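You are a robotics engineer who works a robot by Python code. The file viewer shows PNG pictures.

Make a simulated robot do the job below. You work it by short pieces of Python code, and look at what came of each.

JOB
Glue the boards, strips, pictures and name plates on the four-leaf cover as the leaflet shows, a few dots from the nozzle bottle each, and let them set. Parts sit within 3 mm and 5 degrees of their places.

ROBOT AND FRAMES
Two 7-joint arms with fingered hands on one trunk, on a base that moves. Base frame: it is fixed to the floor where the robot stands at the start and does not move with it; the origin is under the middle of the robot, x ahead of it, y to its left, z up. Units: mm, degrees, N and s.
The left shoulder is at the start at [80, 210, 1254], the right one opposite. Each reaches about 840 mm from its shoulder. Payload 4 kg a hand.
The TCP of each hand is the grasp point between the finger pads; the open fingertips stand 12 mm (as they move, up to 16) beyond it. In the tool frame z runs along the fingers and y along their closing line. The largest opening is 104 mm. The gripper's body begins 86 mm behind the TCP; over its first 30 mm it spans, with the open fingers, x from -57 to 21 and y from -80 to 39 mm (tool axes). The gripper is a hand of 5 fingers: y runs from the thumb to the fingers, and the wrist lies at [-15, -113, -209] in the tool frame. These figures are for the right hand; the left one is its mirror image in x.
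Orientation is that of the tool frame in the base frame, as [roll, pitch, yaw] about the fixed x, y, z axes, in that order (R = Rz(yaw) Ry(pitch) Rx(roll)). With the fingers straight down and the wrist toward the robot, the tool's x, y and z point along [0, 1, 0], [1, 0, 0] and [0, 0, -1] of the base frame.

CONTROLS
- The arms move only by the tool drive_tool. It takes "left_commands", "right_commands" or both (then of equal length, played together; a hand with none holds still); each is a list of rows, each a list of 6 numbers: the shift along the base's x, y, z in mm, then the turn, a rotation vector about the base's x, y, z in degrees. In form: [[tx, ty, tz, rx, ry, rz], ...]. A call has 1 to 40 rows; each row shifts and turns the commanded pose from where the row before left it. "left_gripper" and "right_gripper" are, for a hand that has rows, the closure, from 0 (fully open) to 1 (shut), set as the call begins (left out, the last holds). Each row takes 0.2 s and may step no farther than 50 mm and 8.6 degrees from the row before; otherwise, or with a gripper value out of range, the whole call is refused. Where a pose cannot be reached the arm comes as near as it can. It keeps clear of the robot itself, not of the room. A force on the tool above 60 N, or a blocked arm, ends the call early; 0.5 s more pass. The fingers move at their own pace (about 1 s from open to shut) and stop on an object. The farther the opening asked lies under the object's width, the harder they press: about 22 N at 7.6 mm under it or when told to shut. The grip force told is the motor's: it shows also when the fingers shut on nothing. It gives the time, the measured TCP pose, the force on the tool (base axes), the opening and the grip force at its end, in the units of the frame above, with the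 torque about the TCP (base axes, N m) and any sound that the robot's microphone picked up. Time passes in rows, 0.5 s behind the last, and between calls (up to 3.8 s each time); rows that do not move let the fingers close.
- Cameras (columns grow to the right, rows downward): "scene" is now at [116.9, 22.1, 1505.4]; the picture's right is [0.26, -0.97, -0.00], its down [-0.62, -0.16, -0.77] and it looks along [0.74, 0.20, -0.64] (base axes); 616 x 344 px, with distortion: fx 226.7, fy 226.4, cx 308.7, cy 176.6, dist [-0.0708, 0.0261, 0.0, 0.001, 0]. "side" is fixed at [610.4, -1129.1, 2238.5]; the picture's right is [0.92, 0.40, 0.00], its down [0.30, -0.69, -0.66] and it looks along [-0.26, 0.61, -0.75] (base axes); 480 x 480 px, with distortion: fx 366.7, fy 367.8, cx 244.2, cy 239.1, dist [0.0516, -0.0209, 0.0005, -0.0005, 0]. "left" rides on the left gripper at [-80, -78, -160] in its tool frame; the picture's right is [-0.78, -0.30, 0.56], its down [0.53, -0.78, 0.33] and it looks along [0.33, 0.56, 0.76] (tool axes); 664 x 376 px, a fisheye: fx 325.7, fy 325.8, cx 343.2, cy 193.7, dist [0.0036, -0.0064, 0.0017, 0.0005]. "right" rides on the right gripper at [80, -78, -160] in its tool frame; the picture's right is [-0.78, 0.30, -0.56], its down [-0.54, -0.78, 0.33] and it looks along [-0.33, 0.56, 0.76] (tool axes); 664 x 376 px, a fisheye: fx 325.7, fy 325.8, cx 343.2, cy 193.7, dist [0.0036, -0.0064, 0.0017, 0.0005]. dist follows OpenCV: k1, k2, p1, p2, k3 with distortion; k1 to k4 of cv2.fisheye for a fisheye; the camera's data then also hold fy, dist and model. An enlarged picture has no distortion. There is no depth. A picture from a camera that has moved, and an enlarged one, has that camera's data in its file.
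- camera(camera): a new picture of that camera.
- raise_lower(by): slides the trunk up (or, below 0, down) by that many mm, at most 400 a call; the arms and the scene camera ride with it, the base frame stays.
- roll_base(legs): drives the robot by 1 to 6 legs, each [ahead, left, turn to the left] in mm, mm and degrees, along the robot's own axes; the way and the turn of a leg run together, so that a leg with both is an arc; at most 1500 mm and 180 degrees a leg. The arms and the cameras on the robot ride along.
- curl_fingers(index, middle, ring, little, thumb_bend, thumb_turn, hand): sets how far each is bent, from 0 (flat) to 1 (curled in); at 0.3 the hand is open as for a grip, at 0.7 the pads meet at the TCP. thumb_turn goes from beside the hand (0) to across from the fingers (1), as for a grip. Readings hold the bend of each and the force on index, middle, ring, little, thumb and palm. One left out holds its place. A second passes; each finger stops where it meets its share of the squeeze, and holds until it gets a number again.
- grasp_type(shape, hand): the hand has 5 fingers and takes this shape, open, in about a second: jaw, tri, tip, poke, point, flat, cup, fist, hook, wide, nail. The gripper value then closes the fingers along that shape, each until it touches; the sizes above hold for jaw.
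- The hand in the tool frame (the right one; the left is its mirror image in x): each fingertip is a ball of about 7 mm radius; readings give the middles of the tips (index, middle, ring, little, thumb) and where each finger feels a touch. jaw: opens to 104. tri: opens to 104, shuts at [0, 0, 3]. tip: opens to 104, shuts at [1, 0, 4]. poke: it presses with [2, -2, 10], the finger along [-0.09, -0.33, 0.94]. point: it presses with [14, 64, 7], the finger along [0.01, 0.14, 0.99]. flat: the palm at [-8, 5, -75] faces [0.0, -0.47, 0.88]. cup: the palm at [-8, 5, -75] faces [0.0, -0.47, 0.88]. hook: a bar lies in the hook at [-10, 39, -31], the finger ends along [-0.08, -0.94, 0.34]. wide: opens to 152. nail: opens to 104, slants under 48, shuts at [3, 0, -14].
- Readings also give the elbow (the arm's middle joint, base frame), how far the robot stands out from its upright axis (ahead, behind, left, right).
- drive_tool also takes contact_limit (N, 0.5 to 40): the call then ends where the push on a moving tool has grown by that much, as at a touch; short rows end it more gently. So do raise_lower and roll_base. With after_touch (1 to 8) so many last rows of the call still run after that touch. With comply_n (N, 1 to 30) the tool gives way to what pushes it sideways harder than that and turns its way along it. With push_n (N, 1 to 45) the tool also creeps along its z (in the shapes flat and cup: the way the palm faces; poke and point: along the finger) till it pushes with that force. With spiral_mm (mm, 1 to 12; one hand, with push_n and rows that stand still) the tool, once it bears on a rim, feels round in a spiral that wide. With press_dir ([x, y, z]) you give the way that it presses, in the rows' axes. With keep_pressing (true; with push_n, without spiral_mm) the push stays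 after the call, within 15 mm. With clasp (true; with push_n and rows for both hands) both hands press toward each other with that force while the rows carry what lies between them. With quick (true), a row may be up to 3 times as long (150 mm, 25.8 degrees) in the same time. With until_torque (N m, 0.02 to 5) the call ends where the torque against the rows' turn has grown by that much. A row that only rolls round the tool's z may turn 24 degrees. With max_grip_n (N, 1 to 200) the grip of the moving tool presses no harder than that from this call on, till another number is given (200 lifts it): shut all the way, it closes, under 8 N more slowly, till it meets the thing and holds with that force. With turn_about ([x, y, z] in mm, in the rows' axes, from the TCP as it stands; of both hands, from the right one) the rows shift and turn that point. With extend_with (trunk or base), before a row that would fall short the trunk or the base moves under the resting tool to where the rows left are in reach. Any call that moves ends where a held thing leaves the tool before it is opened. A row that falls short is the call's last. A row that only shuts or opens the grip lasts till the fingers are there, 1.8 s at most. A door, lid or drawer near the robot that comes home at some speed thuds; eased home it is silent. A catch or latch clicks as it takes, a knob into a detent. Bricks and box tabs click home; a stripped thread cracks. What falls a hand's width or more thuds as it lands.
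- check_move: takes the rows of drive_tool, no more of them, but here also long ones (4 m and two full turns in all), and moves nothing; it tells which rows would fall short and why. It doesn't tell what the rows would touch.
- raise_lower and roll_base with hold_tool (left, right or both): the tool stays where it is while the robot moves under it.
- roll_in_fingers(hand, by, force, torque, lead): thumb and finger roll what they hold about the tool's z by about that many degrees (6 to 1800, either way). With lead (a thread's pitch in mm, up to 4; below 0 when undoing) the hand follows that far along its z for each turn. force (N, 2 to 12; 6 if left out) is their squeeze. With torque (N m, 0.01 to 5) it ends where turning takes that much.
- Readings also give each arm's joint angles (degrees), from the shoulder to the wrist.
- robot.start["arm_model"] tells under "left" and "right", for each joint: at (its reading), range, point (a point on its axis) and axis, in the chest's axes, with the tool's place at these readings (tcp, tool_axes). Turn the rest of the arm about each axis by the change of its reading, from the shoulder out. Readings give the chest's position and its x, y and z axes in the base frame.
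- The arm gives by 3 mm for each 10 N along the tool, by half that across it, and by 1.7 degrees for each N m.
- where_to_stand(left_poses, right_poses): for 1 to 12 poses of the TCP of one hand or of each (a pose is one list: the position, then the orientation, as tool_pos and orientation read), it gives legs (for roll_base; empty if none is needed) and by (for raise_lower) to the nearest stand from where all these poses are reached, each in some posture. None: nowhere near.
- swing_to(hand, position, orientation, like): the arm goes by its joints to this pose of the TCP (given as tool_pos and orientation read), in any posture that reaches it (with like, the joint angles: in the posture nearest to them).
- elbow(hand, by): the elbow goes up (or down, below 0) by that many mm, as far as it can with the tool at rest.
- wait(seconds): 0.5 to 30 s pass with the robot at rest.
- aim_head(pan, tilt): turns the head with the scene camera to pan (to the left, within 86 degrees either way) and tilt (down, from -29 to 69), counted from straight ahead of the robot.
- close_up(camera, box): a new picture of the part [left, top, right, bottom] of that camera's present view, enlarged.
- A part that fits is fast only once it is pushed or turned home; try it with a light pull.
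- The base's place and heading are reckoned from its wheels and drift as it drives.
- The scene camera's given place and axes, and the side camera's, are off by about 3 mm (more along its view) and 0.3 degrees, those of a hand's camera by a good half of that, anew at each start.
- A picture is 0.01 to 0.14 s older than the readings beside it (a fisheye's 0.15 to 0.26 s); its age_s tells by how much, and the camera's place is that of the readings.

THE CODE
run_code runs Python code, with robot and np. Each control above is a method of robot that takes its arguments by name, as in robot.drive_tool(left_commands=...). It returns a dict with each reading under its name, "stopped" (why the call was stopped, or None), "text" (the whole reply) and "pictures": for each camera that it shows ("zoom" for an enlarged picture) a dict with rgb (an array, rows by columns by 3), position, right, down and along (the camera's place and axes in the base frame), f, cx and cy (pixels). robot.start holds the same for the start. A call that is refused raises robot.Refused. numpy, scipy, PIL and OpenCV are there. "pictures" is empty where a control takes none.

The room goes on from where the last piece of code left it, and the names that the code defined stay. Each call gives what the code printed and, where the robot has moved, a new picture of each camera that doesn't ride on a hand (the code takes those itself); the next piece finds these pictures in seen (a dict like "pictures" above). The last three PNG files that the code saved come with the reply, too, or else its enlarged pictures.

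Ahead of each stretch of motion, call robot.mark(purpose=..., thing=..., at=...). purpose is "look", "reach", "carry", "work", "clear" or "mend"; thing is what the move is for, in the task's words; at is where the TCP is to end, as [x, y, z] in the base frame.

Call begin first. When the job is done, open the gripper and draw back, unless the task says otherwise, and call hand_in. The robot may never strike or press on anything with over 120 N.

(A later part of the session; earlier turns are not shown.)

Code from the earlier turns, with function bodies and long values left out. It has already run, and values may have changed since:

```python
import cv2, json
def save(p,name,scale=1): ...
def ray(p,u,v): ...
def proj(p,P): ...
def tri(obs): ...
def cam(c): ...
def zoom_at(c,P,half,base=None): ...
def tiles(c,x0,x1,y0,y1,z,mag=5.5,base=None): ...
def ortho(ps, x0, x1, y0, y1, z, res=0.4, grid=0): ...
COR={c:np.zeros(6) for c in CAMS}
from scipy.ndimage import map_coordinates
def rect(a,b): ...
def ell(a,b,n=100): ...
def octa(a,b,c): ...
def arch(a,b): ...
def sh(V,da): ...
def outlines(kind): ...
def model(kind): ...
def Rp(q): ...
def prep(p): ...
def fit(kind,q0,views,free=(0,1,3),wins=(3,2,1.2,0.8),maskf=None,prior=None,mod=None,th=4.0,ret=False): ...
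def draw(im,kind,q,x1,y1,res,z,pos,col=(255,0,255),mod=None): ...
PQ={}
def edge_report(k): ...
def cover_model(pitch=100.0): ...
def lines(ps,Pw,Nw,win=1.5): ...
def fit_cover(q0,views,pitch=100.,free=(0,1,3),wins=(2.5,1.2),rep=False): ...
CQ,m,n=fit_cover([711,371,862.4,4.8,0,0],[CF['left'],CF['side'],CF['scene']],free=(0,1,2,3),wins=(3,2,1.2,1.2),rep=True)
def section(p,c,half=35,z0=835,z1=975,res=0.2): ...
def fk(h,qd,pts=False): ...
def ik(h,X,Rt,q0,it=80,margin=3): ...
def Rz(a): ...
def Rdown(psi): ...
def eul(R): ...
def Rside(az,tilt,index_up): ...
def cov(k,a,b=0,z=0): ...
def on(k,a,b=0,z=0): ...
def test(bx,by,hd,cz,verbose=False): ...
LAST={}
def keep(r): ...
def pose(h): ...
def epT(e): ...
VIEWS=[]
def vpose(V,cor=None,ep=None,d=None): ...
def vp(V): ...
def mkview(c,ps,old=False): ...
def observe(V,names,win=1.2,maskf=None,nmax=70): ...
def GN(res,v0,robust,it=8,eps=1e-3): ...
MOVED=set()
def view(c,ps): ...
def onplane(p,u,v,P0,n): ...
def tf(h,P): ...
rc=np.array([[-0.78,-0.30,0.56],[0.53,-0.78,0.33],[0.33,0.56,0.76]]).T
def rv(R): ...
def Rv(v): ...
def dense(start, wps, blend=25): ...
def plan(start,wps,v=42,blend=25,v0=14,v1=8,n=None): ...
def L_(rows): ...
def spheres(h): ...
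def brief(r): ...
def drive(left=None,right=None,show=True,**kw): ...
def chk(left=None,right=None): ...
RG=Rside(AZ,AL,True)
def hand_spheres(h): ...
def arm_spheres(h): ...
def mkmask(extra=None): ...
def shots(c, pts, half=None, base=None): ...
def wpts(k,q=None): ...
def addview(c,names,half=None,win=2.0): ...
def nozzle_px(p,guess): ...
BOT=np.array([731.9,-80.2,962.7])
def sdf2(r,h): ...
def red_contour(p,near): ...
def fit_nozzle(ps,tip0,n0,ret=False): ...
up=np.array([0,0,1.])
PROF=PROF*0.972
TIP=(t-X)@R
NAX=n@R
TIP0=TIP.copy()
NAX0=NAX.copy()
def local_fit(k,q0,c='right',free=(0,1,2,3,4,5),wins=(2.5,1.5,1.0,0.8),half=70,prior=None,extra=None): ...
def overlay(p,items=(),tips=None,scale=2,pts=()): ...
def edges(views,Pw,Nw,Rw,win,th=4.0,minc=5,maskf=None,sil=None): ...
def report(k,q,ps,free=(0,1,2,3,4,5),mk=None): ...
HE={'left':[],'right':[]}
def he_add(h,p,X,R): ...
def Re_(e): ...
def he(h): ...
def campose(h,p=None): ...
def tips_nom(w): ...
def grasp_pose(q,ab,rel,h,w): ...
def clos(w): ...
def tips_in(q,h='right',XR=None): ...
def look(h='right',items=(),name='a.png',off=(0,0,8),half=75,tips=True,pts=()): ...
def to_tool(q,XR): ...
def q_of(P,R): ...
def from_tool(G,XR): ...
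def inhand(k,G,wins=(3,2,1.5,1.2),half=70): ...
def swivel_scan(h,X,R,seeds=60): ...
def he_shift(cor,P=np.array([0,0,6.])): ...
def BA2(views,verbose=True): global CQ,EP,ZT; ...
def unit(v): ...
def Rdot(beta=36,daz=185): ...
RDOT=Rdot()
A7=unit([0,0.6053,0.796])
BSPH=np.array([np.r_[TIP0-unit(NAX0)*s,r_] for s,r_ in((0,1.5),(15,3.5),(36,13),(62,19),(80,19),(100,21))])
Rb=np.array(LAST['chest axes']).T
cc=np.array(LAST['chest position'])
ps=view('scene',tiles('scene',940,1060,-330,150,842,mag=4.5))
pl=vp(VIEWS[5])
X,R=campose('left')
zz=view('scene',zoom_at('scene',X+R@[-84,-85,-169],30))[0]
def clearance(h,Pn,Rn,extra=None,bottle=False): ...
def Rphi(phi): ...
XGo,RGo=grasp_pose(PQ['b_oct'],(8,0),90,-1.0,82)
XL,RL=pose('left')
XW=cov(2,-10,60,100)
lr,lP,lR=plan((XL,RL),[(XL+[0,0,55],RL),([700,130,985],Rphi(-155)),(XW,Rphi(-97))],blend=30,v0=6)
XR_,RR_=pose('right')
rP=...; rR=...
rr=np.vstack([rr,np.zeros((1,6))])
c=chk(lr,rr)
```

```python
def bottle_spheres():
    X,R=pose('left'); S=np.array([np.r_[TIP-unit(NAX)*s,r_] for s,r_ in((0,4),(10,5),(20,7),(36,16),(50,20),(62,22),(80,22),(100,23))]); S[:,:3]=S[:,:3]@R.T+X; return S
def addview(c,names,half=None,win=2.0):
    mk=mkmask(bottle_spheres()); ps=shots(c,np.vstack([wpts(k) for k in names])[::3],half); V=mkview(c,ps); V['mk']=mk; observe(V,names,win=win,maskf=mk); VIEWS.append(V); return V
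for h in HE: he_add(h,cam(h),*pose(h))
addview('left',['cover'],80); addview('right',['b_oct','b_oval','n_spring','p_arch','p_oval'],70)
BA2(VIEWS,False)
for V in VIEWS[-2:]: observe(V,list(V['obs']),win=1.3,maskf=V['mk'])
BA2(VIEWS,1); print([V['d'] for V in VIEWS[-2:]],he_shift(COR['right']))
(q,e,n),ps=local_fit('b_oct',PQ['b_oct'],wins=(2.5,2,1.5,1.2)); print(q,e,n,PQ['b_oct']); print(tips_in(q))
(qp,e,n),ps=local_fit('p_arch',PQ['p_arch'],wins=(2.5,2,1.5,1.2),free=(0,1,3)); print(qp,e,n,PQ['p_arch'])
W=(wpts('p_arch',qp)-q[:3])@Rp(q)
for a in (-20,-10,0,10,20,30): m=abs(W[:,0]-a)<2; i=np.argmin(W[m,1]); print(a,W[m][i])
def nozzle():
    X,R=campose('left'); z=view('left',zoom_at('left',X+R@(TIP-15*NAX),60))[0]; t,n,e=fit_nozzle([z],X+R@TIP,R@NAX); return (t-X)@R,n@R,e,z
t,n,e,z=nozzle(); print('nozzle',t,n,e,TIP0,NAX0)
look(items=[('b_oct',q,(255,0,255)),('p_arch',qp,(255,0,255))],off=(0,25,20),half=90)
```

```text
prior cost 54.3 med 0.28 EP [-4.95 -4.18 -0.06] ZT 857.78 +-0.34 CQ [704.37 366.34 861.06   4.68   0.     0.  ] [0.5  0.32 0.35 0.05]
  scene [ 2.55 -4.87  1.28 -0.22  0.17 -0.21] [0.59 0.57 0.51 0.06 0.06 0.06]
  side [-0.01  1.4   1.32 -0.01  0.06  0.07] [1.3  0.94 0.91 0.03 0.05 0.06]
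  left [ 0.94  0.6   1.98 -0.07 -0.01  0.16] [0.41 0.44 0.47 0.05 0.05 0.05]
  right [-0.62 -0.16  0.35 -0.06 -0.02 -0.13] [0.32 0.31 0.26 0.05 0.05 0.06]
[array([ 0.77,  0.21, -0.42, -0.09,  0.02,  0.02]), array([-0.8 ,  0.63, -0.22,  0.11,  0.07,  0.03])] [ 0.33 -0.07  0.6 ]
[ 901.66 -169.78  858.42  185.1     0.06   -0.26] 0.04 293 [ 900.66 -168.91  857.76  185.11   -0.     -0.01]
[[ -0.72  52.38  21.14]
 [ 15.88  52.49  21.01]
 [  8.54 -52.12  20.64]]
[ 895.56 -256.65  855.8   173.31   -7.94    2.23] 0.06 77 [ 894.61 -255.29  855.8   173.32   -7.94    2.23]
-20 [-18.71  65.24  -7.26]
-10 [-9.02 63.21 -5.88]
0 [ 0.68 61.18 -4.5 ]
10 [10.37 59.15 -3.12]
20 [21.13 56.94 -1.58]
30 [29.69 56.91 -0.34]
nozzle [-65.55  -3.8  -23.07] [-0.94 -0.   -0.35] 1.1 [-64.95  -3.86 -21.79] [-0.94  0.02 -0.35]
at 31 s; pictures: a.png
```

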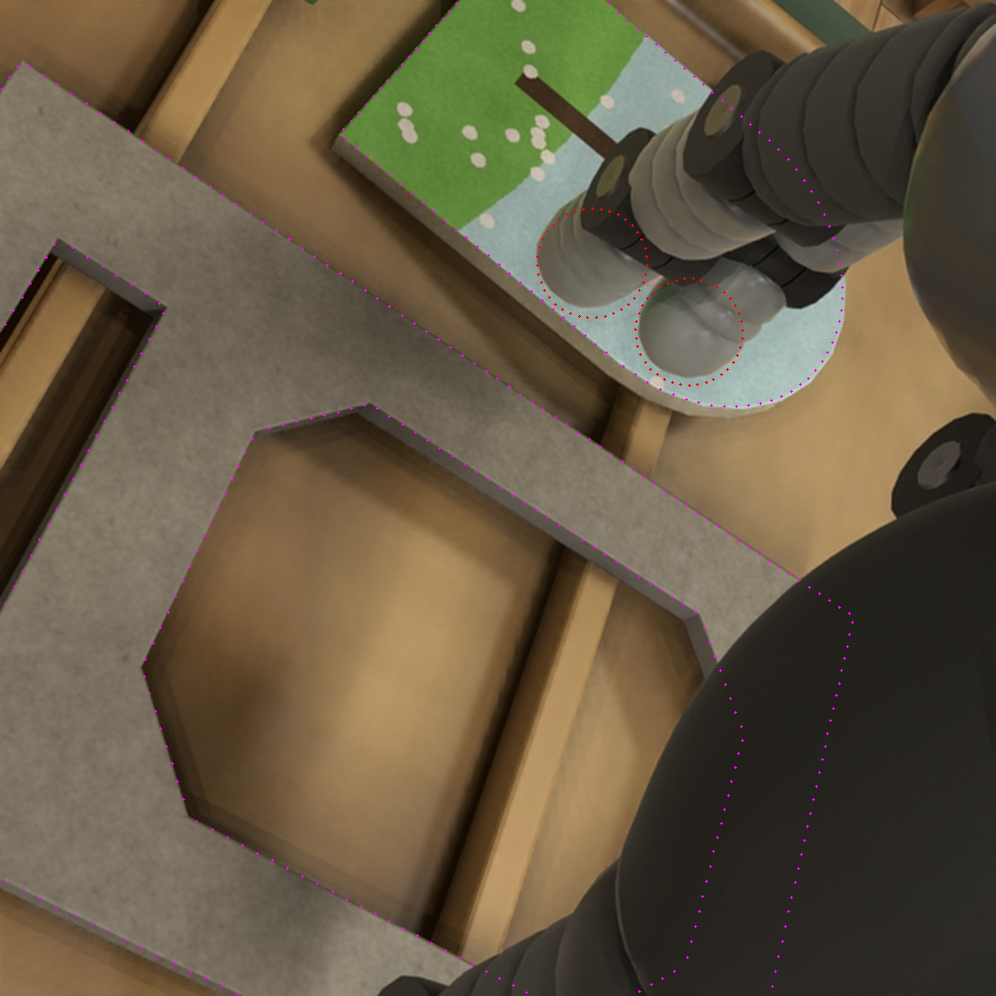

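```python
def Z(n=1): return np.zeros((n,6))
def go(h,wps,v=42,blend=20,v0=14,v1=8,settle=1,start=None,**kw):
    rows,P_,R_=plan(start or campose(h),wps,v=v,blend=blend,v0=v0,v1=v1); rows=np.vstack([rows,Z(settle)]); return drive(**{h:rows},**kw)
XGo,RGo=grasp_pose(q,(3,-1.9),90,-0.6,86)
robot.mark(purpose='reach',thing='board with the eight-sided window',at=[float(a) for a in XGo])
r=go('right',[(XGo+[0,0,11],RGo),(XGo,RGo)],v=7,blend=4,v1=3,contact_limit=4)
(q1,e,n),ps=local_fit('b_oct',q,wins=(2.5,2,1.5,1.2)); print(q1,e,n); print(tips_in(q1))
if r['stopped'] is None:
    r=drive(right=Z(1),right_gripper=1.0,max_grip_n=5); print(r['right_fingertips'])
    (q2,e,n),ps=local_fit('b_oct',q1,wins=(3,2,1.5,1.2)); print(q2,e,n); print(tips_in(q2)); G=to_tool(q2,campose('right')); print(G[0])
    look(items=[('b_oct',q2,(255,0,255))],off=(0,0,5),half=120)
```

```text
t=31.9 stop=None
 l [694.0, 376.3, 961.6] [148.0, -2.1, 86.5] F[0.0, -0.1, -1.0] w=33.1 gf=3.9 ff=[1.4, 1.8, 0.0, 0.1, 3.8, 0.0] q=[-15, 0, -2, 112, 7, -42, -9]
 r [897.0, -166.3, 860.5] [179.3, -0.2, 5.2] F[0.0, -0.6, 0.0] w=89.6 gf=0.2 ff=[0.0, 0.1, 0.0, 0.0, 0.0, 0.1] q=[40, 48, -34, 50, -13, -92, 89]
 left_touch: [[-7.7, 16.0, 3.3], [8.4, 15.9, 3.6], -, -, [0.2, -21.0, 4.0]] | right joints allow a turn about the tool's z of: [30.0, -160.0]
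[ 901.2  -167.59  857.92  184.75    0.21   -0.06] 0.03 214
[[ -6.44  49.32   0.26]
 [ 10.16  49.57   0.03]
 [  3.72 -55.1    0.14]]
t=32.8 stop=None
 l [694.0, 376.3, 961.7] [148.0, -2.1, 86.5] F[-0.6, -0.6, -0.5] w=33.1 gf=4.0 ff=[1.2, 2.0, 0.1, 0.0, 3.7, 0.1] q=[-15, 0, -2, 112, 7, -42, -9]
 r [897.1, -166.3, 860.8] [179.3, -0.2, 5.2] F[0.0, 0.3, 0.3] w=81.7 gf=5.4 ff=[0.7, 1.5, 0.0, 0.0, 2.3, 0.0] q=[40, 48, -34, 51, -13, -92, 89]
 left_mean force: [-0.32, 0.1, -0.84] | left_touch: [[-8.4, 15.8, 2.8], [8.1, 17.0, 4.4], -, -, [0.5, -21.1, 4.5]] | right_mean force: [-0.19, 0.03, 0.07] | right_touch: [[8.7, 41.8, 4.2], [-7.4, 40.9, 4.6], -, -, [-0.2, -43.5, 2.5]] | right joints allow a turn about the tool's z of: [30.0, -160.0]
[[9.2, 46.5, 4.2], [-8.2, 47.3, 3.4], [-24.8, -7.2, -56.7], [-36.0, -8.0, -62.1], [0.2, -48.3, 3.5]]
[ 900.88 -161.99  858.94  184.39   -0.04    0.15] 0.03 214
[[ -6.96  49.91  -1.39]
 [ 10.44  50.97  -0.69]
 [  3.52 -44.74  -1.7 ]]
[ 3.03 -3.5   2.27]
at 33 s; pictures: scene, side, a.png
```

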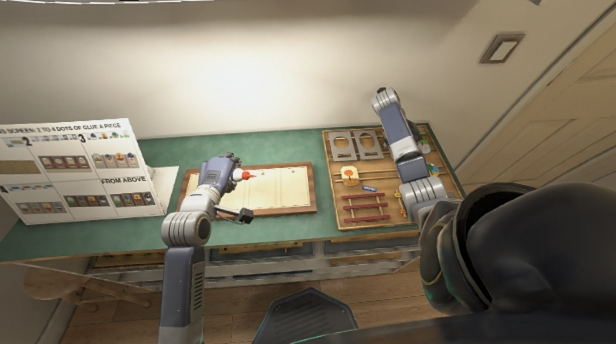

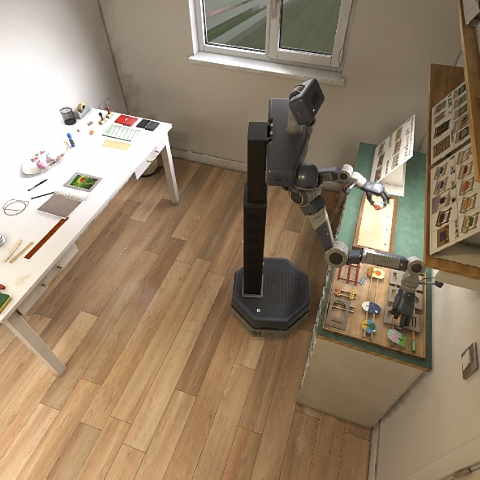

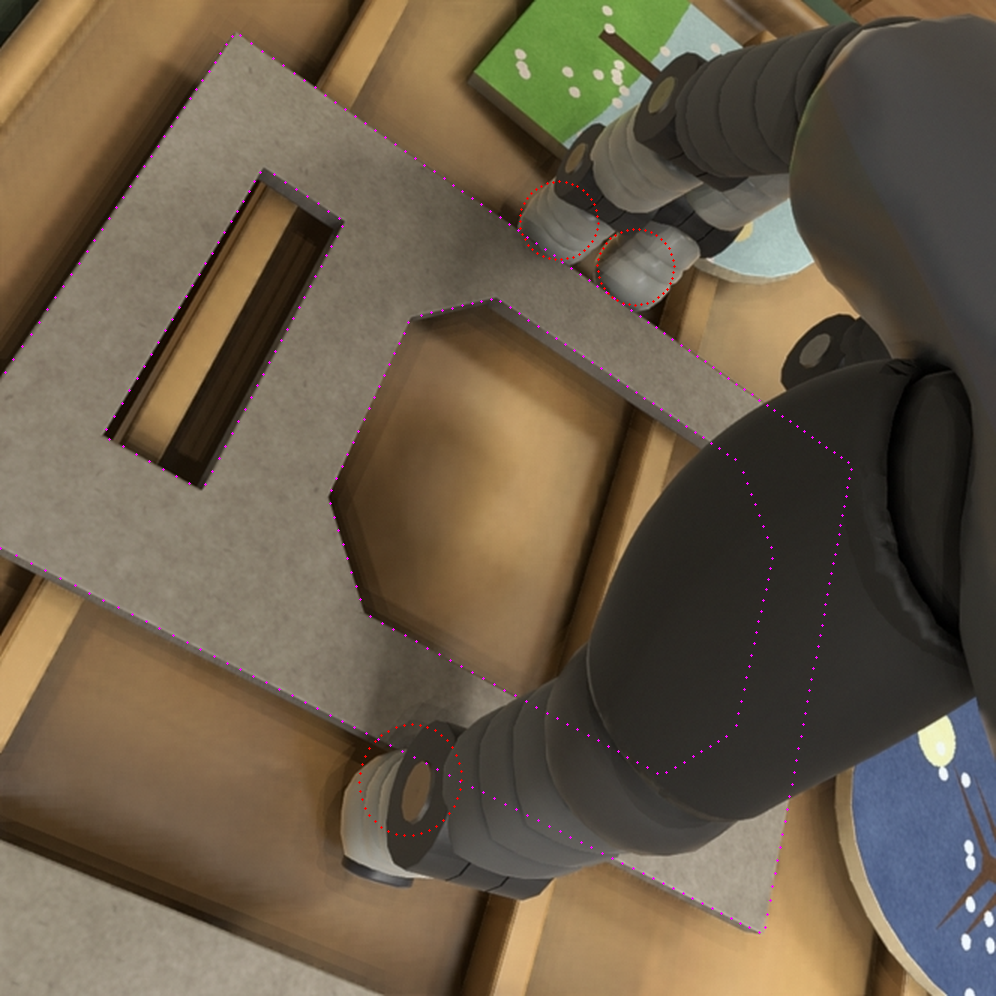

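```python
MOVED.add('b_oct')
robot.mark(purpose='carry',thing='board with the eight-sided window',at=[897,-166,900])
r=drive(right=np.array([[0,0,z,0,0,0] for z in (0,0,4,9,14,10,3,0,0)],float)); print(r['right_fingertips'])
G=(np.array([3.0,-1.0,3.3]),G[1])
G,q=inhand('b_oct',G,wins=(4,3,2,1.5,1.2)); print(tips_in(q),G[0]); look(items=[('b_oct',q,(255,0,255))],half=120)
```

```text
t=35.0 stop=None
 l [694.1, 376.3, 961.6] [148.0, -2.1, 86.5] F[0.2, 0.1, -0.5] w=32.4 gf=4.2 ff=[1.7, 1.7, 0.0, 0.0, 3.7, 0.0] q=[-15, -1, -2, 112, 7, -42, -9]
 r [898.2, -165.6, 899.8] [179.3, -0.2, 5.2] F[0.4, -0.3, 0.2] w=80.8 gf=5.0 ff=[1.8, 2.3, 0.0, 0.0, 4.2, 0.1] q=[41, 50, -35, 55, -12, -97, 87]
 left_mean force: [0.03, -0.15, -0.88] | left_touch: [[-8.0, 16.4, 2.3], [7.7, 15.8, 4.5], -, -, [-1.8, -20.9, 2.9]] | right_mean force: [0.08, -0.09, -0.46] | right_touch: [[8.5, 41.3, 3.5], [-7.8, 41.0, 4.7], -, -, [-0.3, -42.5, 1.8]] | right joints allow a turn about the tool's z of: [40.0, -160.0]
[[8.0, 46.4, 4.5], [-7.8, 45.7, 4.1], [-25.2, -5.5, -63.8], [-37.6, -6.1, -68.7], [0.2, -48.3, 3.5]]
b_oct in hand [ 900.72 -163.74  900.66 -176.19    0.81   -0.18] 0.09 190 shift [ 0.74 -1.94 -2.93] turn [0.3  0.94 0.5 ]
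[[ -5.41  49.28  -3.43]
 [ 10.39  48.95  -2.87]
 [  4.67 -45.21  -3.79]] [ 3.74 -2.94  0.37]
at 35 s; pictures: scene, side, a.png
```

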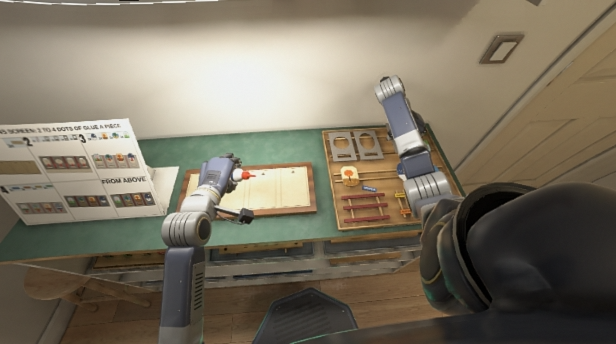

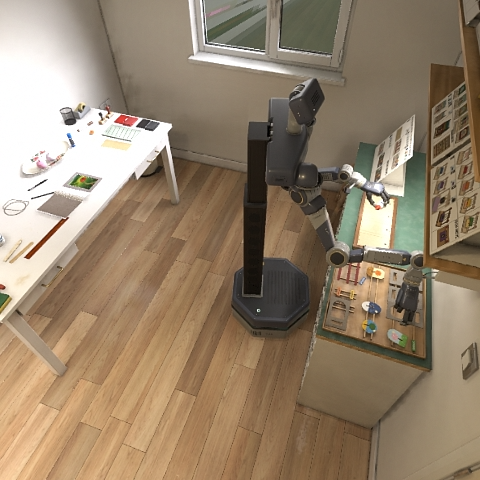

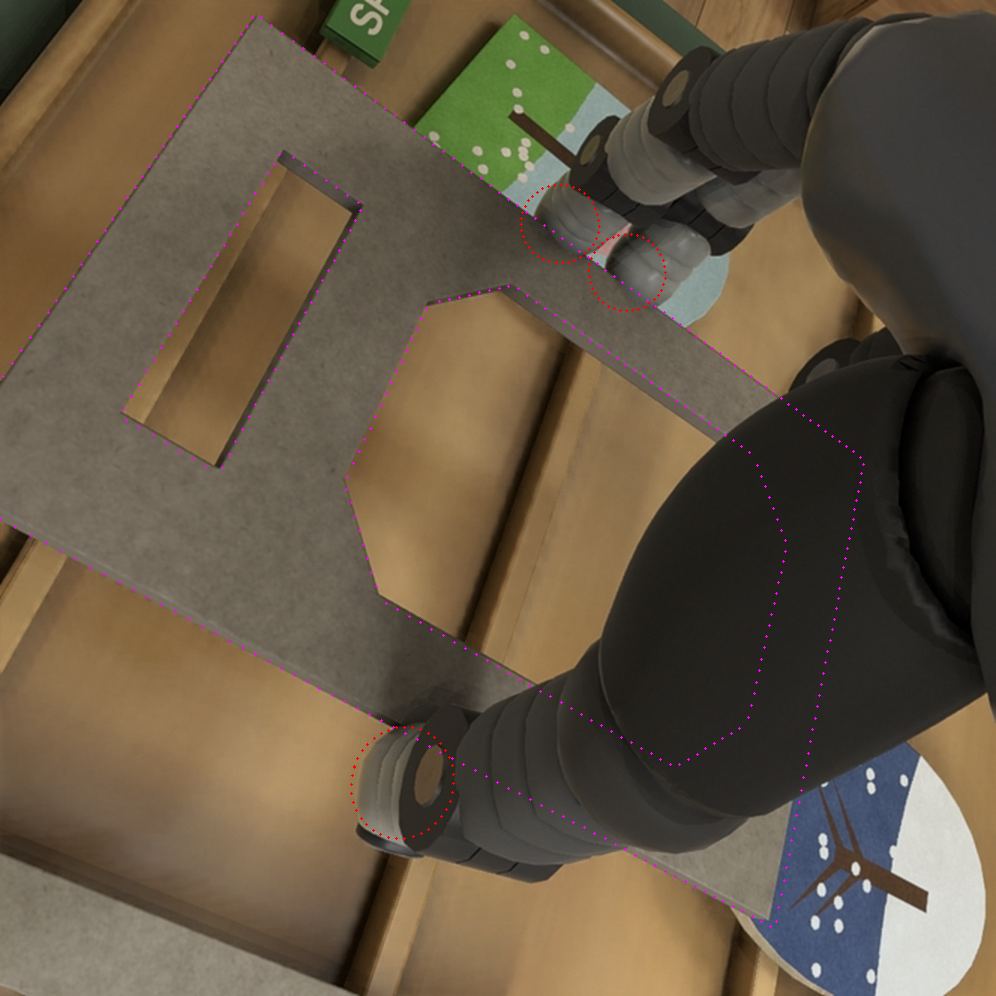

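```python
def edges(views,Pw,Nw,Rw,win,th=4.0,minc=5,maskf=None,sil=None):
    out=[]; Tw=np.cross(Rw[:,2],Nw)
    for ps in views:
        pos=ps[0]['position']; dv=pos-Pw; hgt=np.maximum(dv@Rw[:,2],1e-6); wall=th*(dv*Nw).sum(1)/(hgt+th)
        pxmm=ps[0]['f']/np.linalg.norm(dv.mean(0)); Q=Pw
        use=(wall<0.08)|(wall>max(0.45,2.6/pxmm))
        best=np.full(len(Q),-1.);bi=np.zeros(len(Q),int)
        for k,p in enumerate(ps):
            uv=proj(p,Q);H,W=p['rgb'].shape[:2]; m=np.minimum(np.minimum(uv[:,0],W-uv[:,0]),np.minimum(uv[:,1],H-uv[:,1]))
            bi=np.where(m>best,k,bi);best=np.maximum(best,m)
        wm=min(max(wall.max(),0),8); s=np.arange(-win-.3,win+wm+.51,0.1); nw=int(round(2*win/0.1))+3
        for k,p in enumerate(ps):
            ii=np.where((bi==k)&(best>10)&use&(wall<8))[0]
            if maskf is not None and len(ii): ii=ii[maskf(p,Q[ii])]
            if not len(ii): continue
            f=prep(p); v=0
            for t in (-.6,-.3,0,.3,.6):
                uv=proj(p,(Q[ii,None,:]+s[None,:,None]*Nw[ii,None,:]+t*Tw[ii,None,:]).reshape(-1,3))
                v=v+np.stack([map_coordinates(f[...,c],[uv[:,1],uv[:,0]],order=1,mode='nearest') for c in range(3)],-1).reshape(len(ii),len(s),3)/5
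            g=np.linalg.norm((v[:,4:]-v[:,:-4])*[1,2,2],axis=2); ss=s[2:-2]
            for a,i in enumerate(ii):
                g0=g[a,:nw]; s0=ss[:nw]; pr=np.exp(-0.15*(s0/win)**2); sft=0
                if wall[i]>0.08:
                    g1=np.interp(s0+wall[i],ss,g[a]); jj=((np.sqrt(g0)+np.sqrt(g1))*pr).argmax()
                    if g1[jj]>2.5*g0[jj]: g0=g1; sft=1
                else: jj=(np.sqrt(g0)*pr).argmax()
                for _ in range(3):
                    if 0<jj<nw-1 and max(g0[jj-1],g0[jj+1])>g0[jj]: jj+=1 if g0[jj+1]>g0[jj-1] else -1
                if 0<jj<nw-1 and g0[jj]>minc*min(1,pxmm/4) and g0[jj]>=max(g0[jj-1],g0[jj+1]):
                    dd=g0[jj-1]-2*g0[jj]+g0[jj+1]; o=s0[jj]+(0.05*(g0[jj-1]-g0[jj+1])/dd if dd<0 else 0)
                    out.append((i,0.,pos,Q[i]+o*Nw[i],Tw[i],o,pxmm))
    return out
G=(np.array([3.0,-1.0,3.3]),G[1])
G,q=inhand('b_oct',G,wins=(4,3,2,1.2,0.8)); print(tips_in(q),G[0]); look(items=[('b_oct',q,(255,0,255))],half=120)
```

```text
b_oct in hand [ 900.52 -164.98  898.97 -176.23    0.8    -0.02] 0.03 201 shift [ 0.43 -0.74 -1.22] turn [-0.17 -0.02  0.04]
[[ -5.75  48.04  -1.88]
 [ 10.06  47.73  -1.33]
 [  4.4  -46.44  -1.96]] [ 3.43 -1.74  2.08]
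at 35 s; pictures: a.png
```

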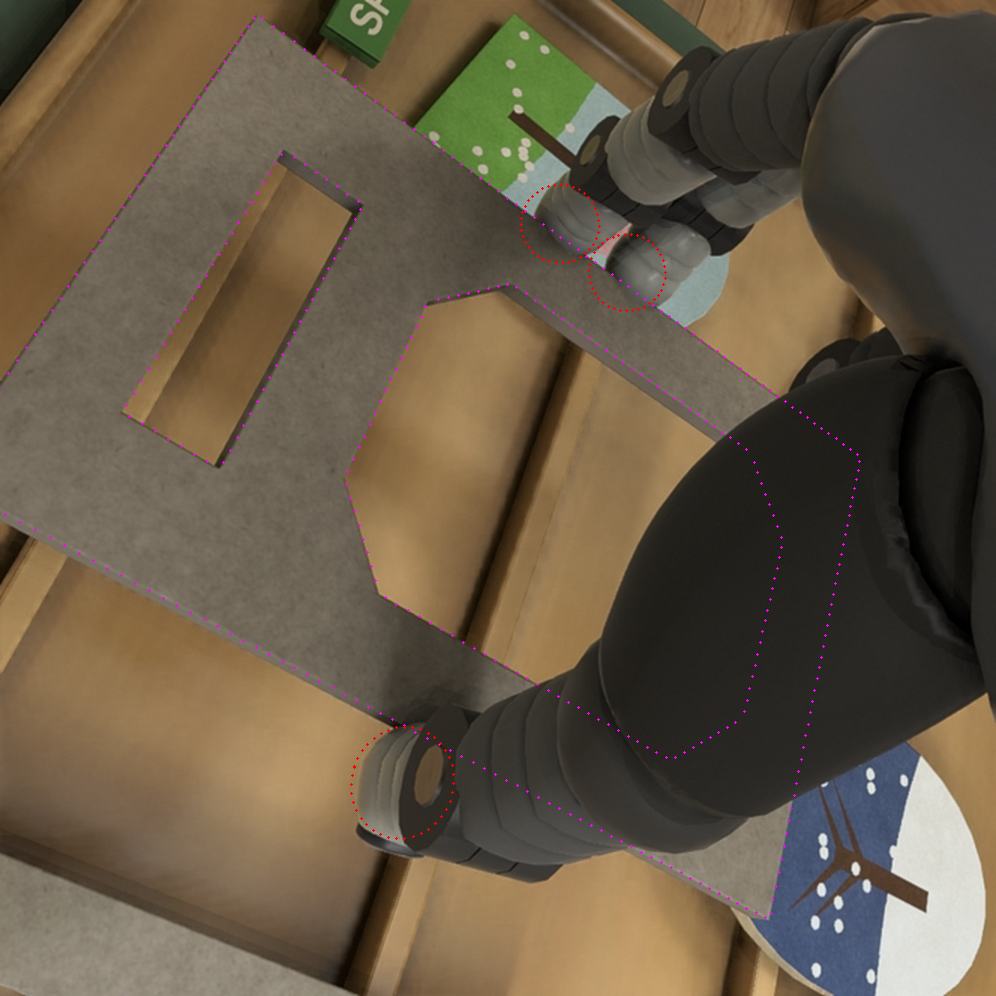

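```python
G_OCT=G
def red_contour(p,near):
    im=cv2.GaussianBlur(p['rgb'].astype(np.float32),(0,0),0.8); m=((im[...,0]-im[...,1])/(im[...,0]+im[...,1]+20)>0.33).astype(np.uint8)
    m=cv2.morphologyEx(m,cv2.MORPH_OPEN,np.ones((3,3),np.uint8)); cs,_=cv2.findContours(m,cv2.RETR_EXTERNAL,cv2.CHAIN_APPROX_NONE); uv=proj(p,near)[0]
    c=max(cs,key=lambda c:min(cv2.pointPolygonTest(c,(float(uv[0]),float(uv[1])),True),3)+np.sqrt(cv2.contourArea(c))*.2); return c[:,0,:].astype(float)
def prof_pts(t,n):
    e1=unit(np.cross(n,[.3,.5,.8]));e2=np.cross(n,e1); a=np.linspace(0,6.28,24)[:,None]
    return np.vstack([t+h*n+r*(e1*np.cos(a)+e2*np.sin(a)) for r,h in PROF[1:5]])
def show_nozzle(t,n,z,name='a.png'):
    X,R=campose('left'); im=overlay(z,scale=1.5)
    for uv in (proj(z,prof_pts(X+R@t,R@n))+.5)*1.5-.5: cv2.circle(im,(int(uv[0]),int(uv[1])),2,(0,255,0),-1)
    for uv in (red_contour(z,X+R@(t-30*n))[::6]+.5)*1.5-.5: cv2.circle(im,(int(uv[0]),int(uv[1])),1,(0,0,255),-1)
    save(im,name)
t,n,e,z=nozzle(); print('nozzle',t,n,e,TIP0,NAX0); show_nozzle(t,n,z)
X,R=campose('left'); zs=view('scene',zoom_at('scene',X+R@(t-15*n),20))[0]; zd=view('side',zoom_at('side',X+R@(t-15*n),14))[0]
save(np.hstack([cv2.resize(overlay(zs,pts=[X+R@t]),(1232*960//692,960)),overlay(zd,pts=[X+R@t])]),'b.png',0.7); print(PROF)
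```

```text
nozzle [-64.83  -4.05 -25.27] [-0.93 -0.02 -0.37] 1.27 [-64.95  -3.86 -21.79] [-0.94  0.02 -0.35]
[[  0.     0.  ]
 [  1.46   0.  ]
 [  4.67 -26.54]
 [ 11.66 -30.33]
 [ 11.66 -40.63]
 [  0.   -40.63]]
at 35 s; pictures: a.png, b.png
```

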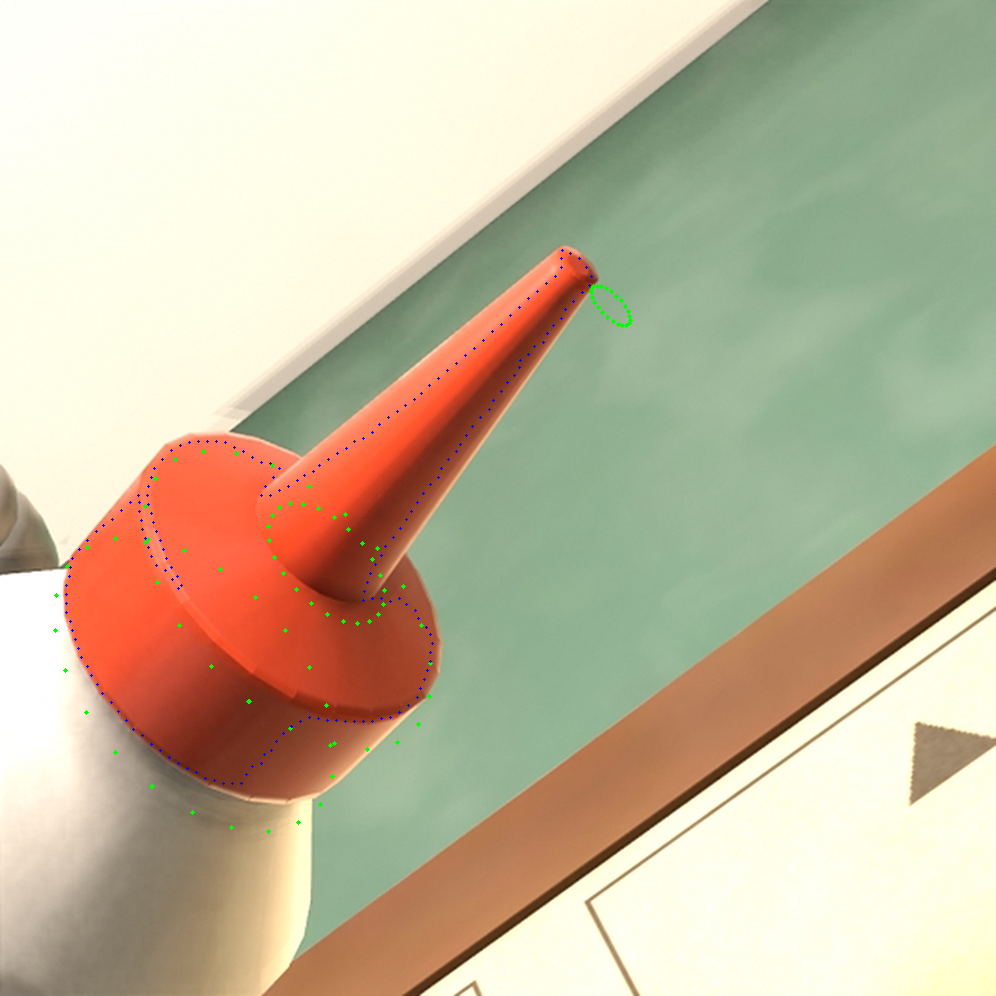

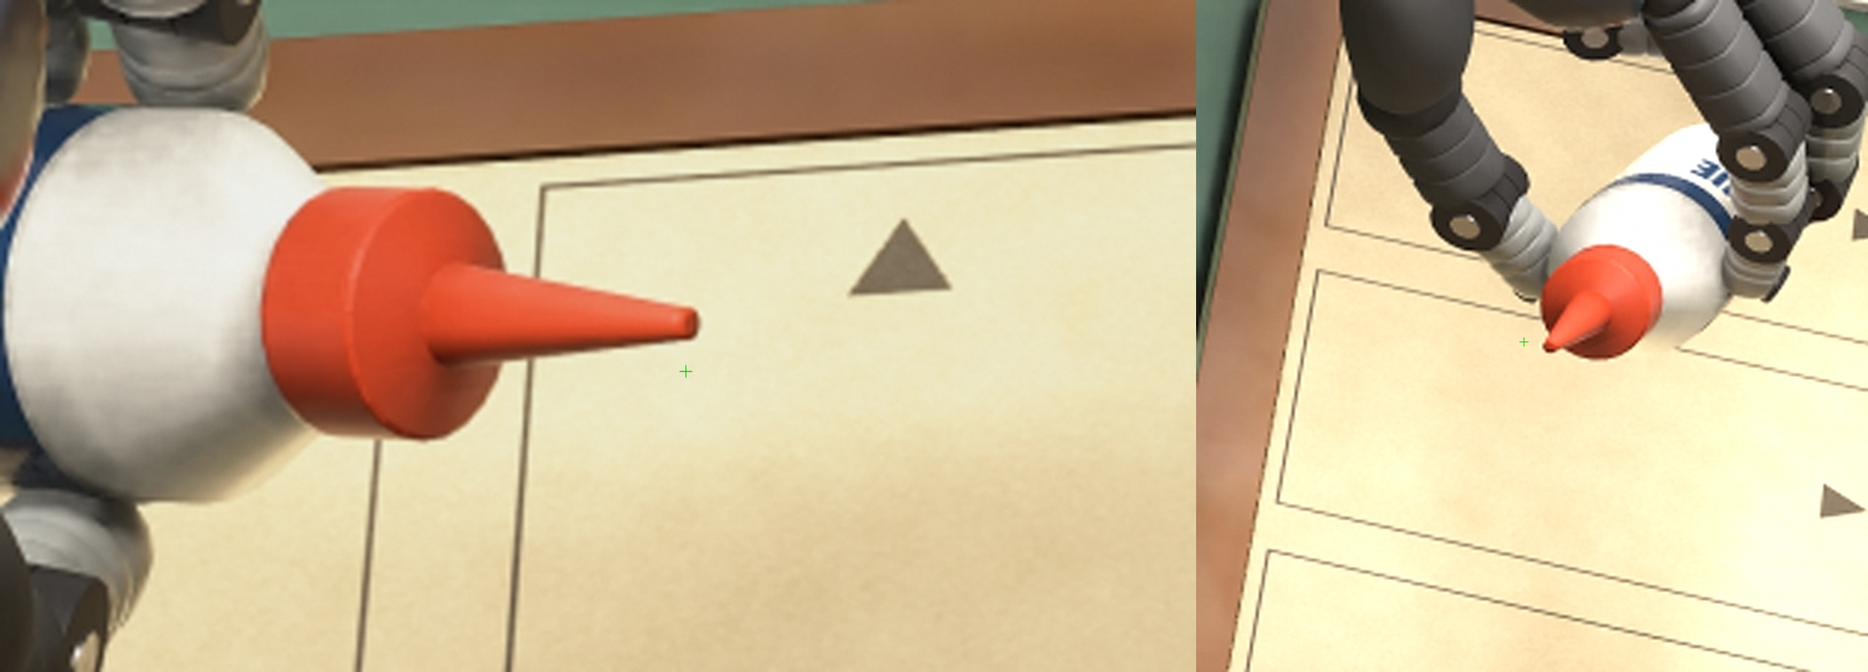

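```python
def tip_px(p,t,n,back=0.5):
    im=cv2.GaussianBlur(p['rgb'].astype(np.float32),(0,0),0.7); m=((im[...,0]-im[...,1])/(im[...,0]+im[...,1]+20)>0.27)&(im[...,0]>70)
    a=proj(p,t)[0]; b=proj(p,t-10*n)[0]; d=unit(a-b); e=np.array([-d[1],d[0]]); pxmm=p['f']/((t-p['position'])@p['along'])
    nl,lab=cv2.connectedComponents(cv2.morphologyEx(m.astype(np.uint8),cv2.MORPH_OPEN,np.ones((3,3),np.uint8))); yy,xx=np.nonzero(lab); P=np.c_[xx,yy]-a
    sel=(abs(P@e)<7*pxmm)&(P@d<8*pxmm)&(P@d>-18*pxmm); l=np.bincount(lab[yy[sel],xx[sel]]).argmax(); sel&=lab[yy,xx]==l; P=P[sel]; s=P@d
    top=P[s>s.max()-2.0*pxmm]; cosv=abs(unit(t-p['position'])@n)
    return a+d*(s.max()-1.45*cosv*pxmm)+e*(top@e).mean()
X,R=campose('left'); t0=X+R@np.array([-65,-3,-21.]); n0=R@NAX0
obs=[(p,*tip_px(p,t0,n0)) for p in (z,zs,zd)]; print([(round(o[1]),round(o[2])) for o in obs]); P,e=tri(obs); print(P,e,(P-X)@R)
TRNG=np.linalg.norm(P-z['position']); o,d=ray(*obs[0]); TIP=(o+d*TRNG-X)@R; TIP0=TIP.copy(); NAX=NAX0=unit([-0.94,0.0,-0.345]); print(TIP,TRNG)
def nozzle(half=45):
    X,R=campose('left'); z=view('left',zoom_at('left',X+R@TIP,half))[0]; o,d=ray(z,*tip_px(z,X+R@TIP,R@NAX)); return (o+d*TRNG-X)@R,z
RDOT=Rdot(); print(nozzle()[0])
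```

```text
[(385, 179), (354, 166), (253, 247)]
[676.89 311.71 979.28] [0.1, 0.3, 0.2] [-64.     0.63 -22.63]
[-64.01   0.71 -22.68] 156.9599721157792
[-64.04   0.58 -22.6 ]
at 35 s; pictures: 457_zoom.png
```

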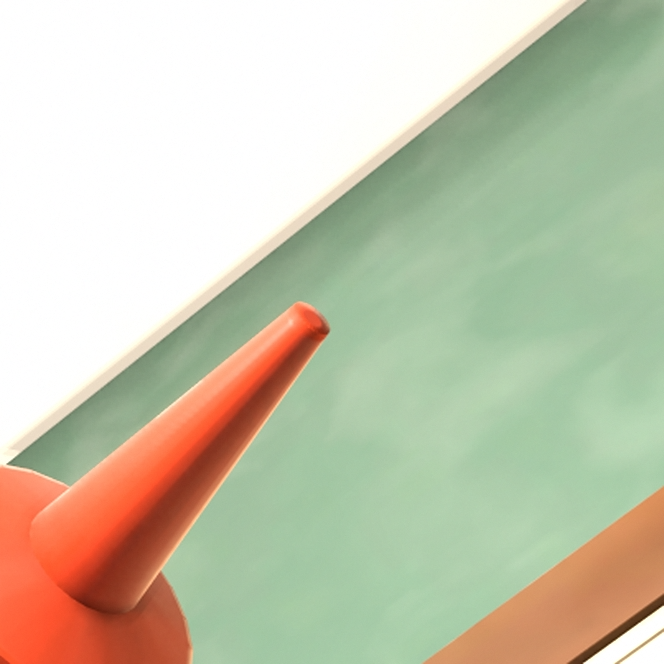

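```python
def tipat(P,R=None): R=RDOT if R is None else R; return np.array(P)-R@TIP
D1=cov(2,59,31)
lr,lP,lR=plan(campose('left'),[(tipat(cov(2,30,25,70),Rphi(-45)),Rphi(-45)),(tipat(D1+[0,0,35]),RDOT),(tipat(D1+[0,0,12]),RDOT)],blend=18,v=35); lr=np.vstack([lr,Z(1)])
print(len(lr),clearance('left',lP,lR,BSPH),chk(lr).split('\n')[0])
robot.mark(purpose='work',thing='glue dots for the board with the eight-sided window',at=[float(a) for a in tipat(D1+[0,0,2])])
r=drive(left=lr)
def level(z,P,size=900,span=44):
    # upright view centred on P
    o=z['position']; a=unit(P-o); rt=unit(np.cross(a,up)); dn=np.cross(a,rt); L=np.linalg.norm(P-o); u,v=np.meshgrid(np.linspace(-span/2,span/2,size),np.linspace(-span/3,span/3,size*2//3))
    uv=proj(z,(P+u[...,None]*rt+v[...,None]*dn).reshape(-1,3)).astype(np.float32); return cv2.remap(z['rgb'],uv[:,0].reshape(u.shape),uv[:,1].reshape(u.shape),cv2.INTER_CUBIC)
def noz(name=None,half=55):
    t,z=nozzle(half); X,R=campose('left'); P=X+R@t; print('tip in hand',t,'over cover',(P-CQ[:3])@Rz(CQ[3])); im=level(z,P)
    if name: save(im,name)
    return t,im
t,im=noz('a.png'); save(cam('left'),'b.png',1.5)
```

```text
18 {'cover': (6, 17, 19)} every row is in reach
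t=38.8 stop=None
 l [802.6, 356.1, 927.4] [-119.7, -68.2, -25.5] F[-0.3, 0.3, -1.2] w=32.6 gf=4.1 ff=[1.6, 2.2, 0.1, 0.0, 3.5, 0.0] q=[-17, 16, -17, 82, -22, -30, -71]
 r [898.2, -165.5, 899.7] [179.3, -0.2, 5.2] F[0.2, -1.2, -0.1] w=81.4 gf=4.6 ff=[2.0, 2.2, 0.0, 0.0, 4.2, 0.0] q=[42, 50, -35, 55, -12, -97, 87]
 left_touch: [[-7.9, 17.1, 3.3], [8.0, 15.9, 5.7], -, -, [0.0, -20.3, 3.8]] | right_touch: [[7.4, 41.0, 3.7], [-8.6, 40.2, 3.4], -, -, [0.2, -42.7, 3.3]] | left joints allow a turn about the tool's z of: [150.0, -10.0]
tip in hand [-63.41   0.26 -22.48] over cover [ 58.49 -17.94   9.61]
at 39 s; pictures: scene, side, a.png, b.png
```

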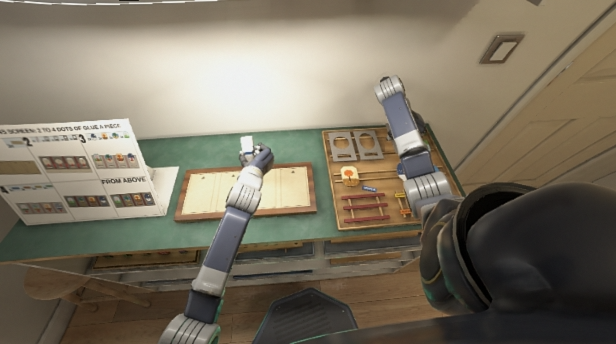

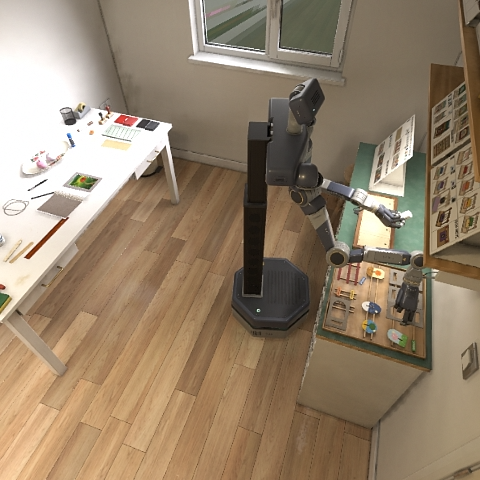

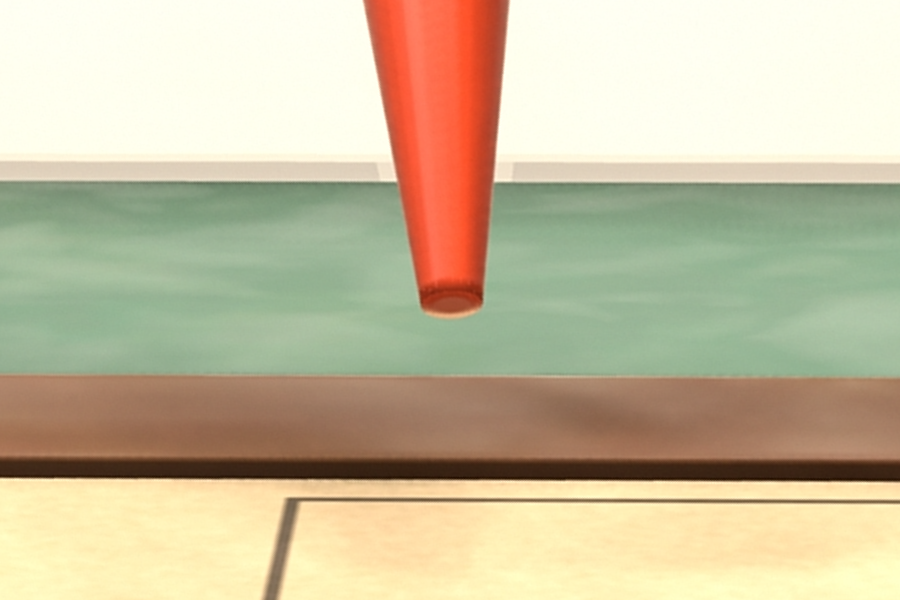

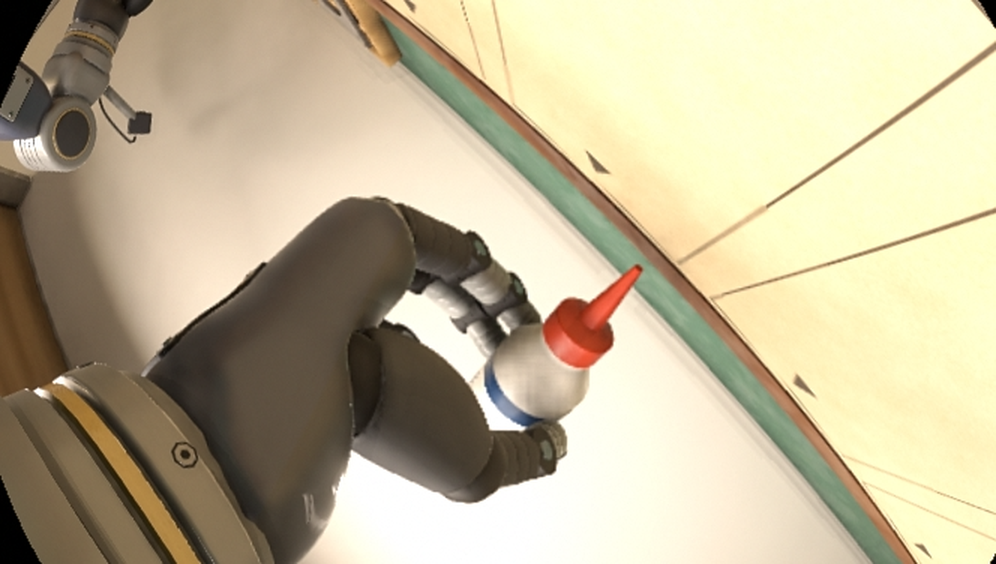

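```python
def lines_px(p,Pw,Tw,win=14):
    # dark lines searched across their picture direction; returns rays
    uv=proj(p,Pw); H,W=p['rgb'].shape[:2]; dep=(Pw-p['position'])@p['along']; ok=np.where((dep>20)&(uv[:,0]>win+8)&(uv[:,0]<W-win-8)&(uv[:,1]>win+8)&(uv[:,1]<H-win-8))[0]; out=[]
    if not len(ok): return out
    t=proj(p,Pw[ok]+Tw[ok])-uv[ok]; t/=np.linalg.norm(t,axis=1)[:,None]; n=np.c_[-t[:,1],t[:,0]]; s=np.arange(-win-5,win+5.1,0.5); v=0
    for d in(-4,-2,0,2,4):
        S=uv[ok,None]+s[None,:,None]*n[:,None]+d*t[:,None]; v=v+map_coordinates(prep(p)[...,0],[S[...,1],S[...,0]],order=1,mode='nearest')/5
    sd_=np.minimum(v[:,:-20],v[:,20:]); g=sd_-v[:,10:-10]
    for a,i in enumerate(ok):
        j=(g[a]*(sd_[a]>150)).argmax()
        if g[a,j]>10 and sd_[a,j]>150:
            w=np.clip(sd_[a,j]-v[a,j:j+21],0,None)**2; c=uv[i]+n[a]*(w*s[j:j+21]).sum()/w.sum(); d1=ray(p,*c)[1]; d2=ray(p,*(c+t[a]*5))[1]; out.append((i,unit(np.cross(d1,d2))))
    return out
def cover_local(ps,maskf=None,free=(0,1,2,3),prior=(1.0,1.0,1.5,0.15,0.15,0.15),wins=(25,12,6)):
    P,N,I=cover_model(); Tn=np.cross([0,0,1],N); q=CQ.copy(); free=list(free); pos=ps[0]['position']
    for w in wins:
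        R=Rp(q); Pw=P@R.T+q[:3]; keep_=np.where(maskf(ps[0],Pw))[0] if maskf else np.arange(len(P)); o=[x for p in ps for x in lines_px(p,Pw[keep_],Tn[keep_]@R.T,w)]
        if len(o)<8: return CQ.copy(),9,len(o)
        ii=keep_[[a for a,b in o]]; n=np.array([b for a,b in o])
        def res(v):
            qq=q.copy();qq[free]=v; return np.r_[((P[ii]@Rp(qq).T+qq[:3]-pos)*n).sum(1)/(0.03*w),((qq-CQ)/prior)[free]]
        x,r,sd=GN(res,q[free],np.r_[np.ones(len(ii),bool),np.zeros(len(free),bool)]); q[free]=x
    return q,round(float(np.median(abs(r[:len(ii)]))*0.03*w),2),len(ii)
def tip_over():
    t,z=nozzle(55); X,R=campose('left'); P=X+R@t; zz=view('left',zoom_at('left',P-[25,0,12],100))
    q,e,n=cover_local(zz,mkmask(bottle_spheres()),free=(0,1,2,3,4,5)); L=(P-q[:3])@Rp(q); return t,L,q-CQ,e,n,z,P
t,L,dq,e,n,z,P=tip_over(); print(t,L,dq,e,n)
zz=view('left',zoom_at('left',P-[25,0,12],100))[0]; im=overlay(zz,scale=1.5); W=cover_model()[0]@Rp(CQ+dq).T+(CQ+dq)[:3]; W=W[(W-zz['position'])@zz['along']>20]
for uv in (proj(zz,W)+.5)*1.5-.5: cv2.circle(im,(int(uv[0]),int(uv[1])),2,(0,0,255),-1)
save(im,'a.png')
```

```text
[-63.41   0.26 -22.48] [ 61.52 -16.41  12.63] [-2.92 -1.65 -2.81 -0.1   0.19  0.03] 0.02 96
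at 39 s; pictures: a.png
```

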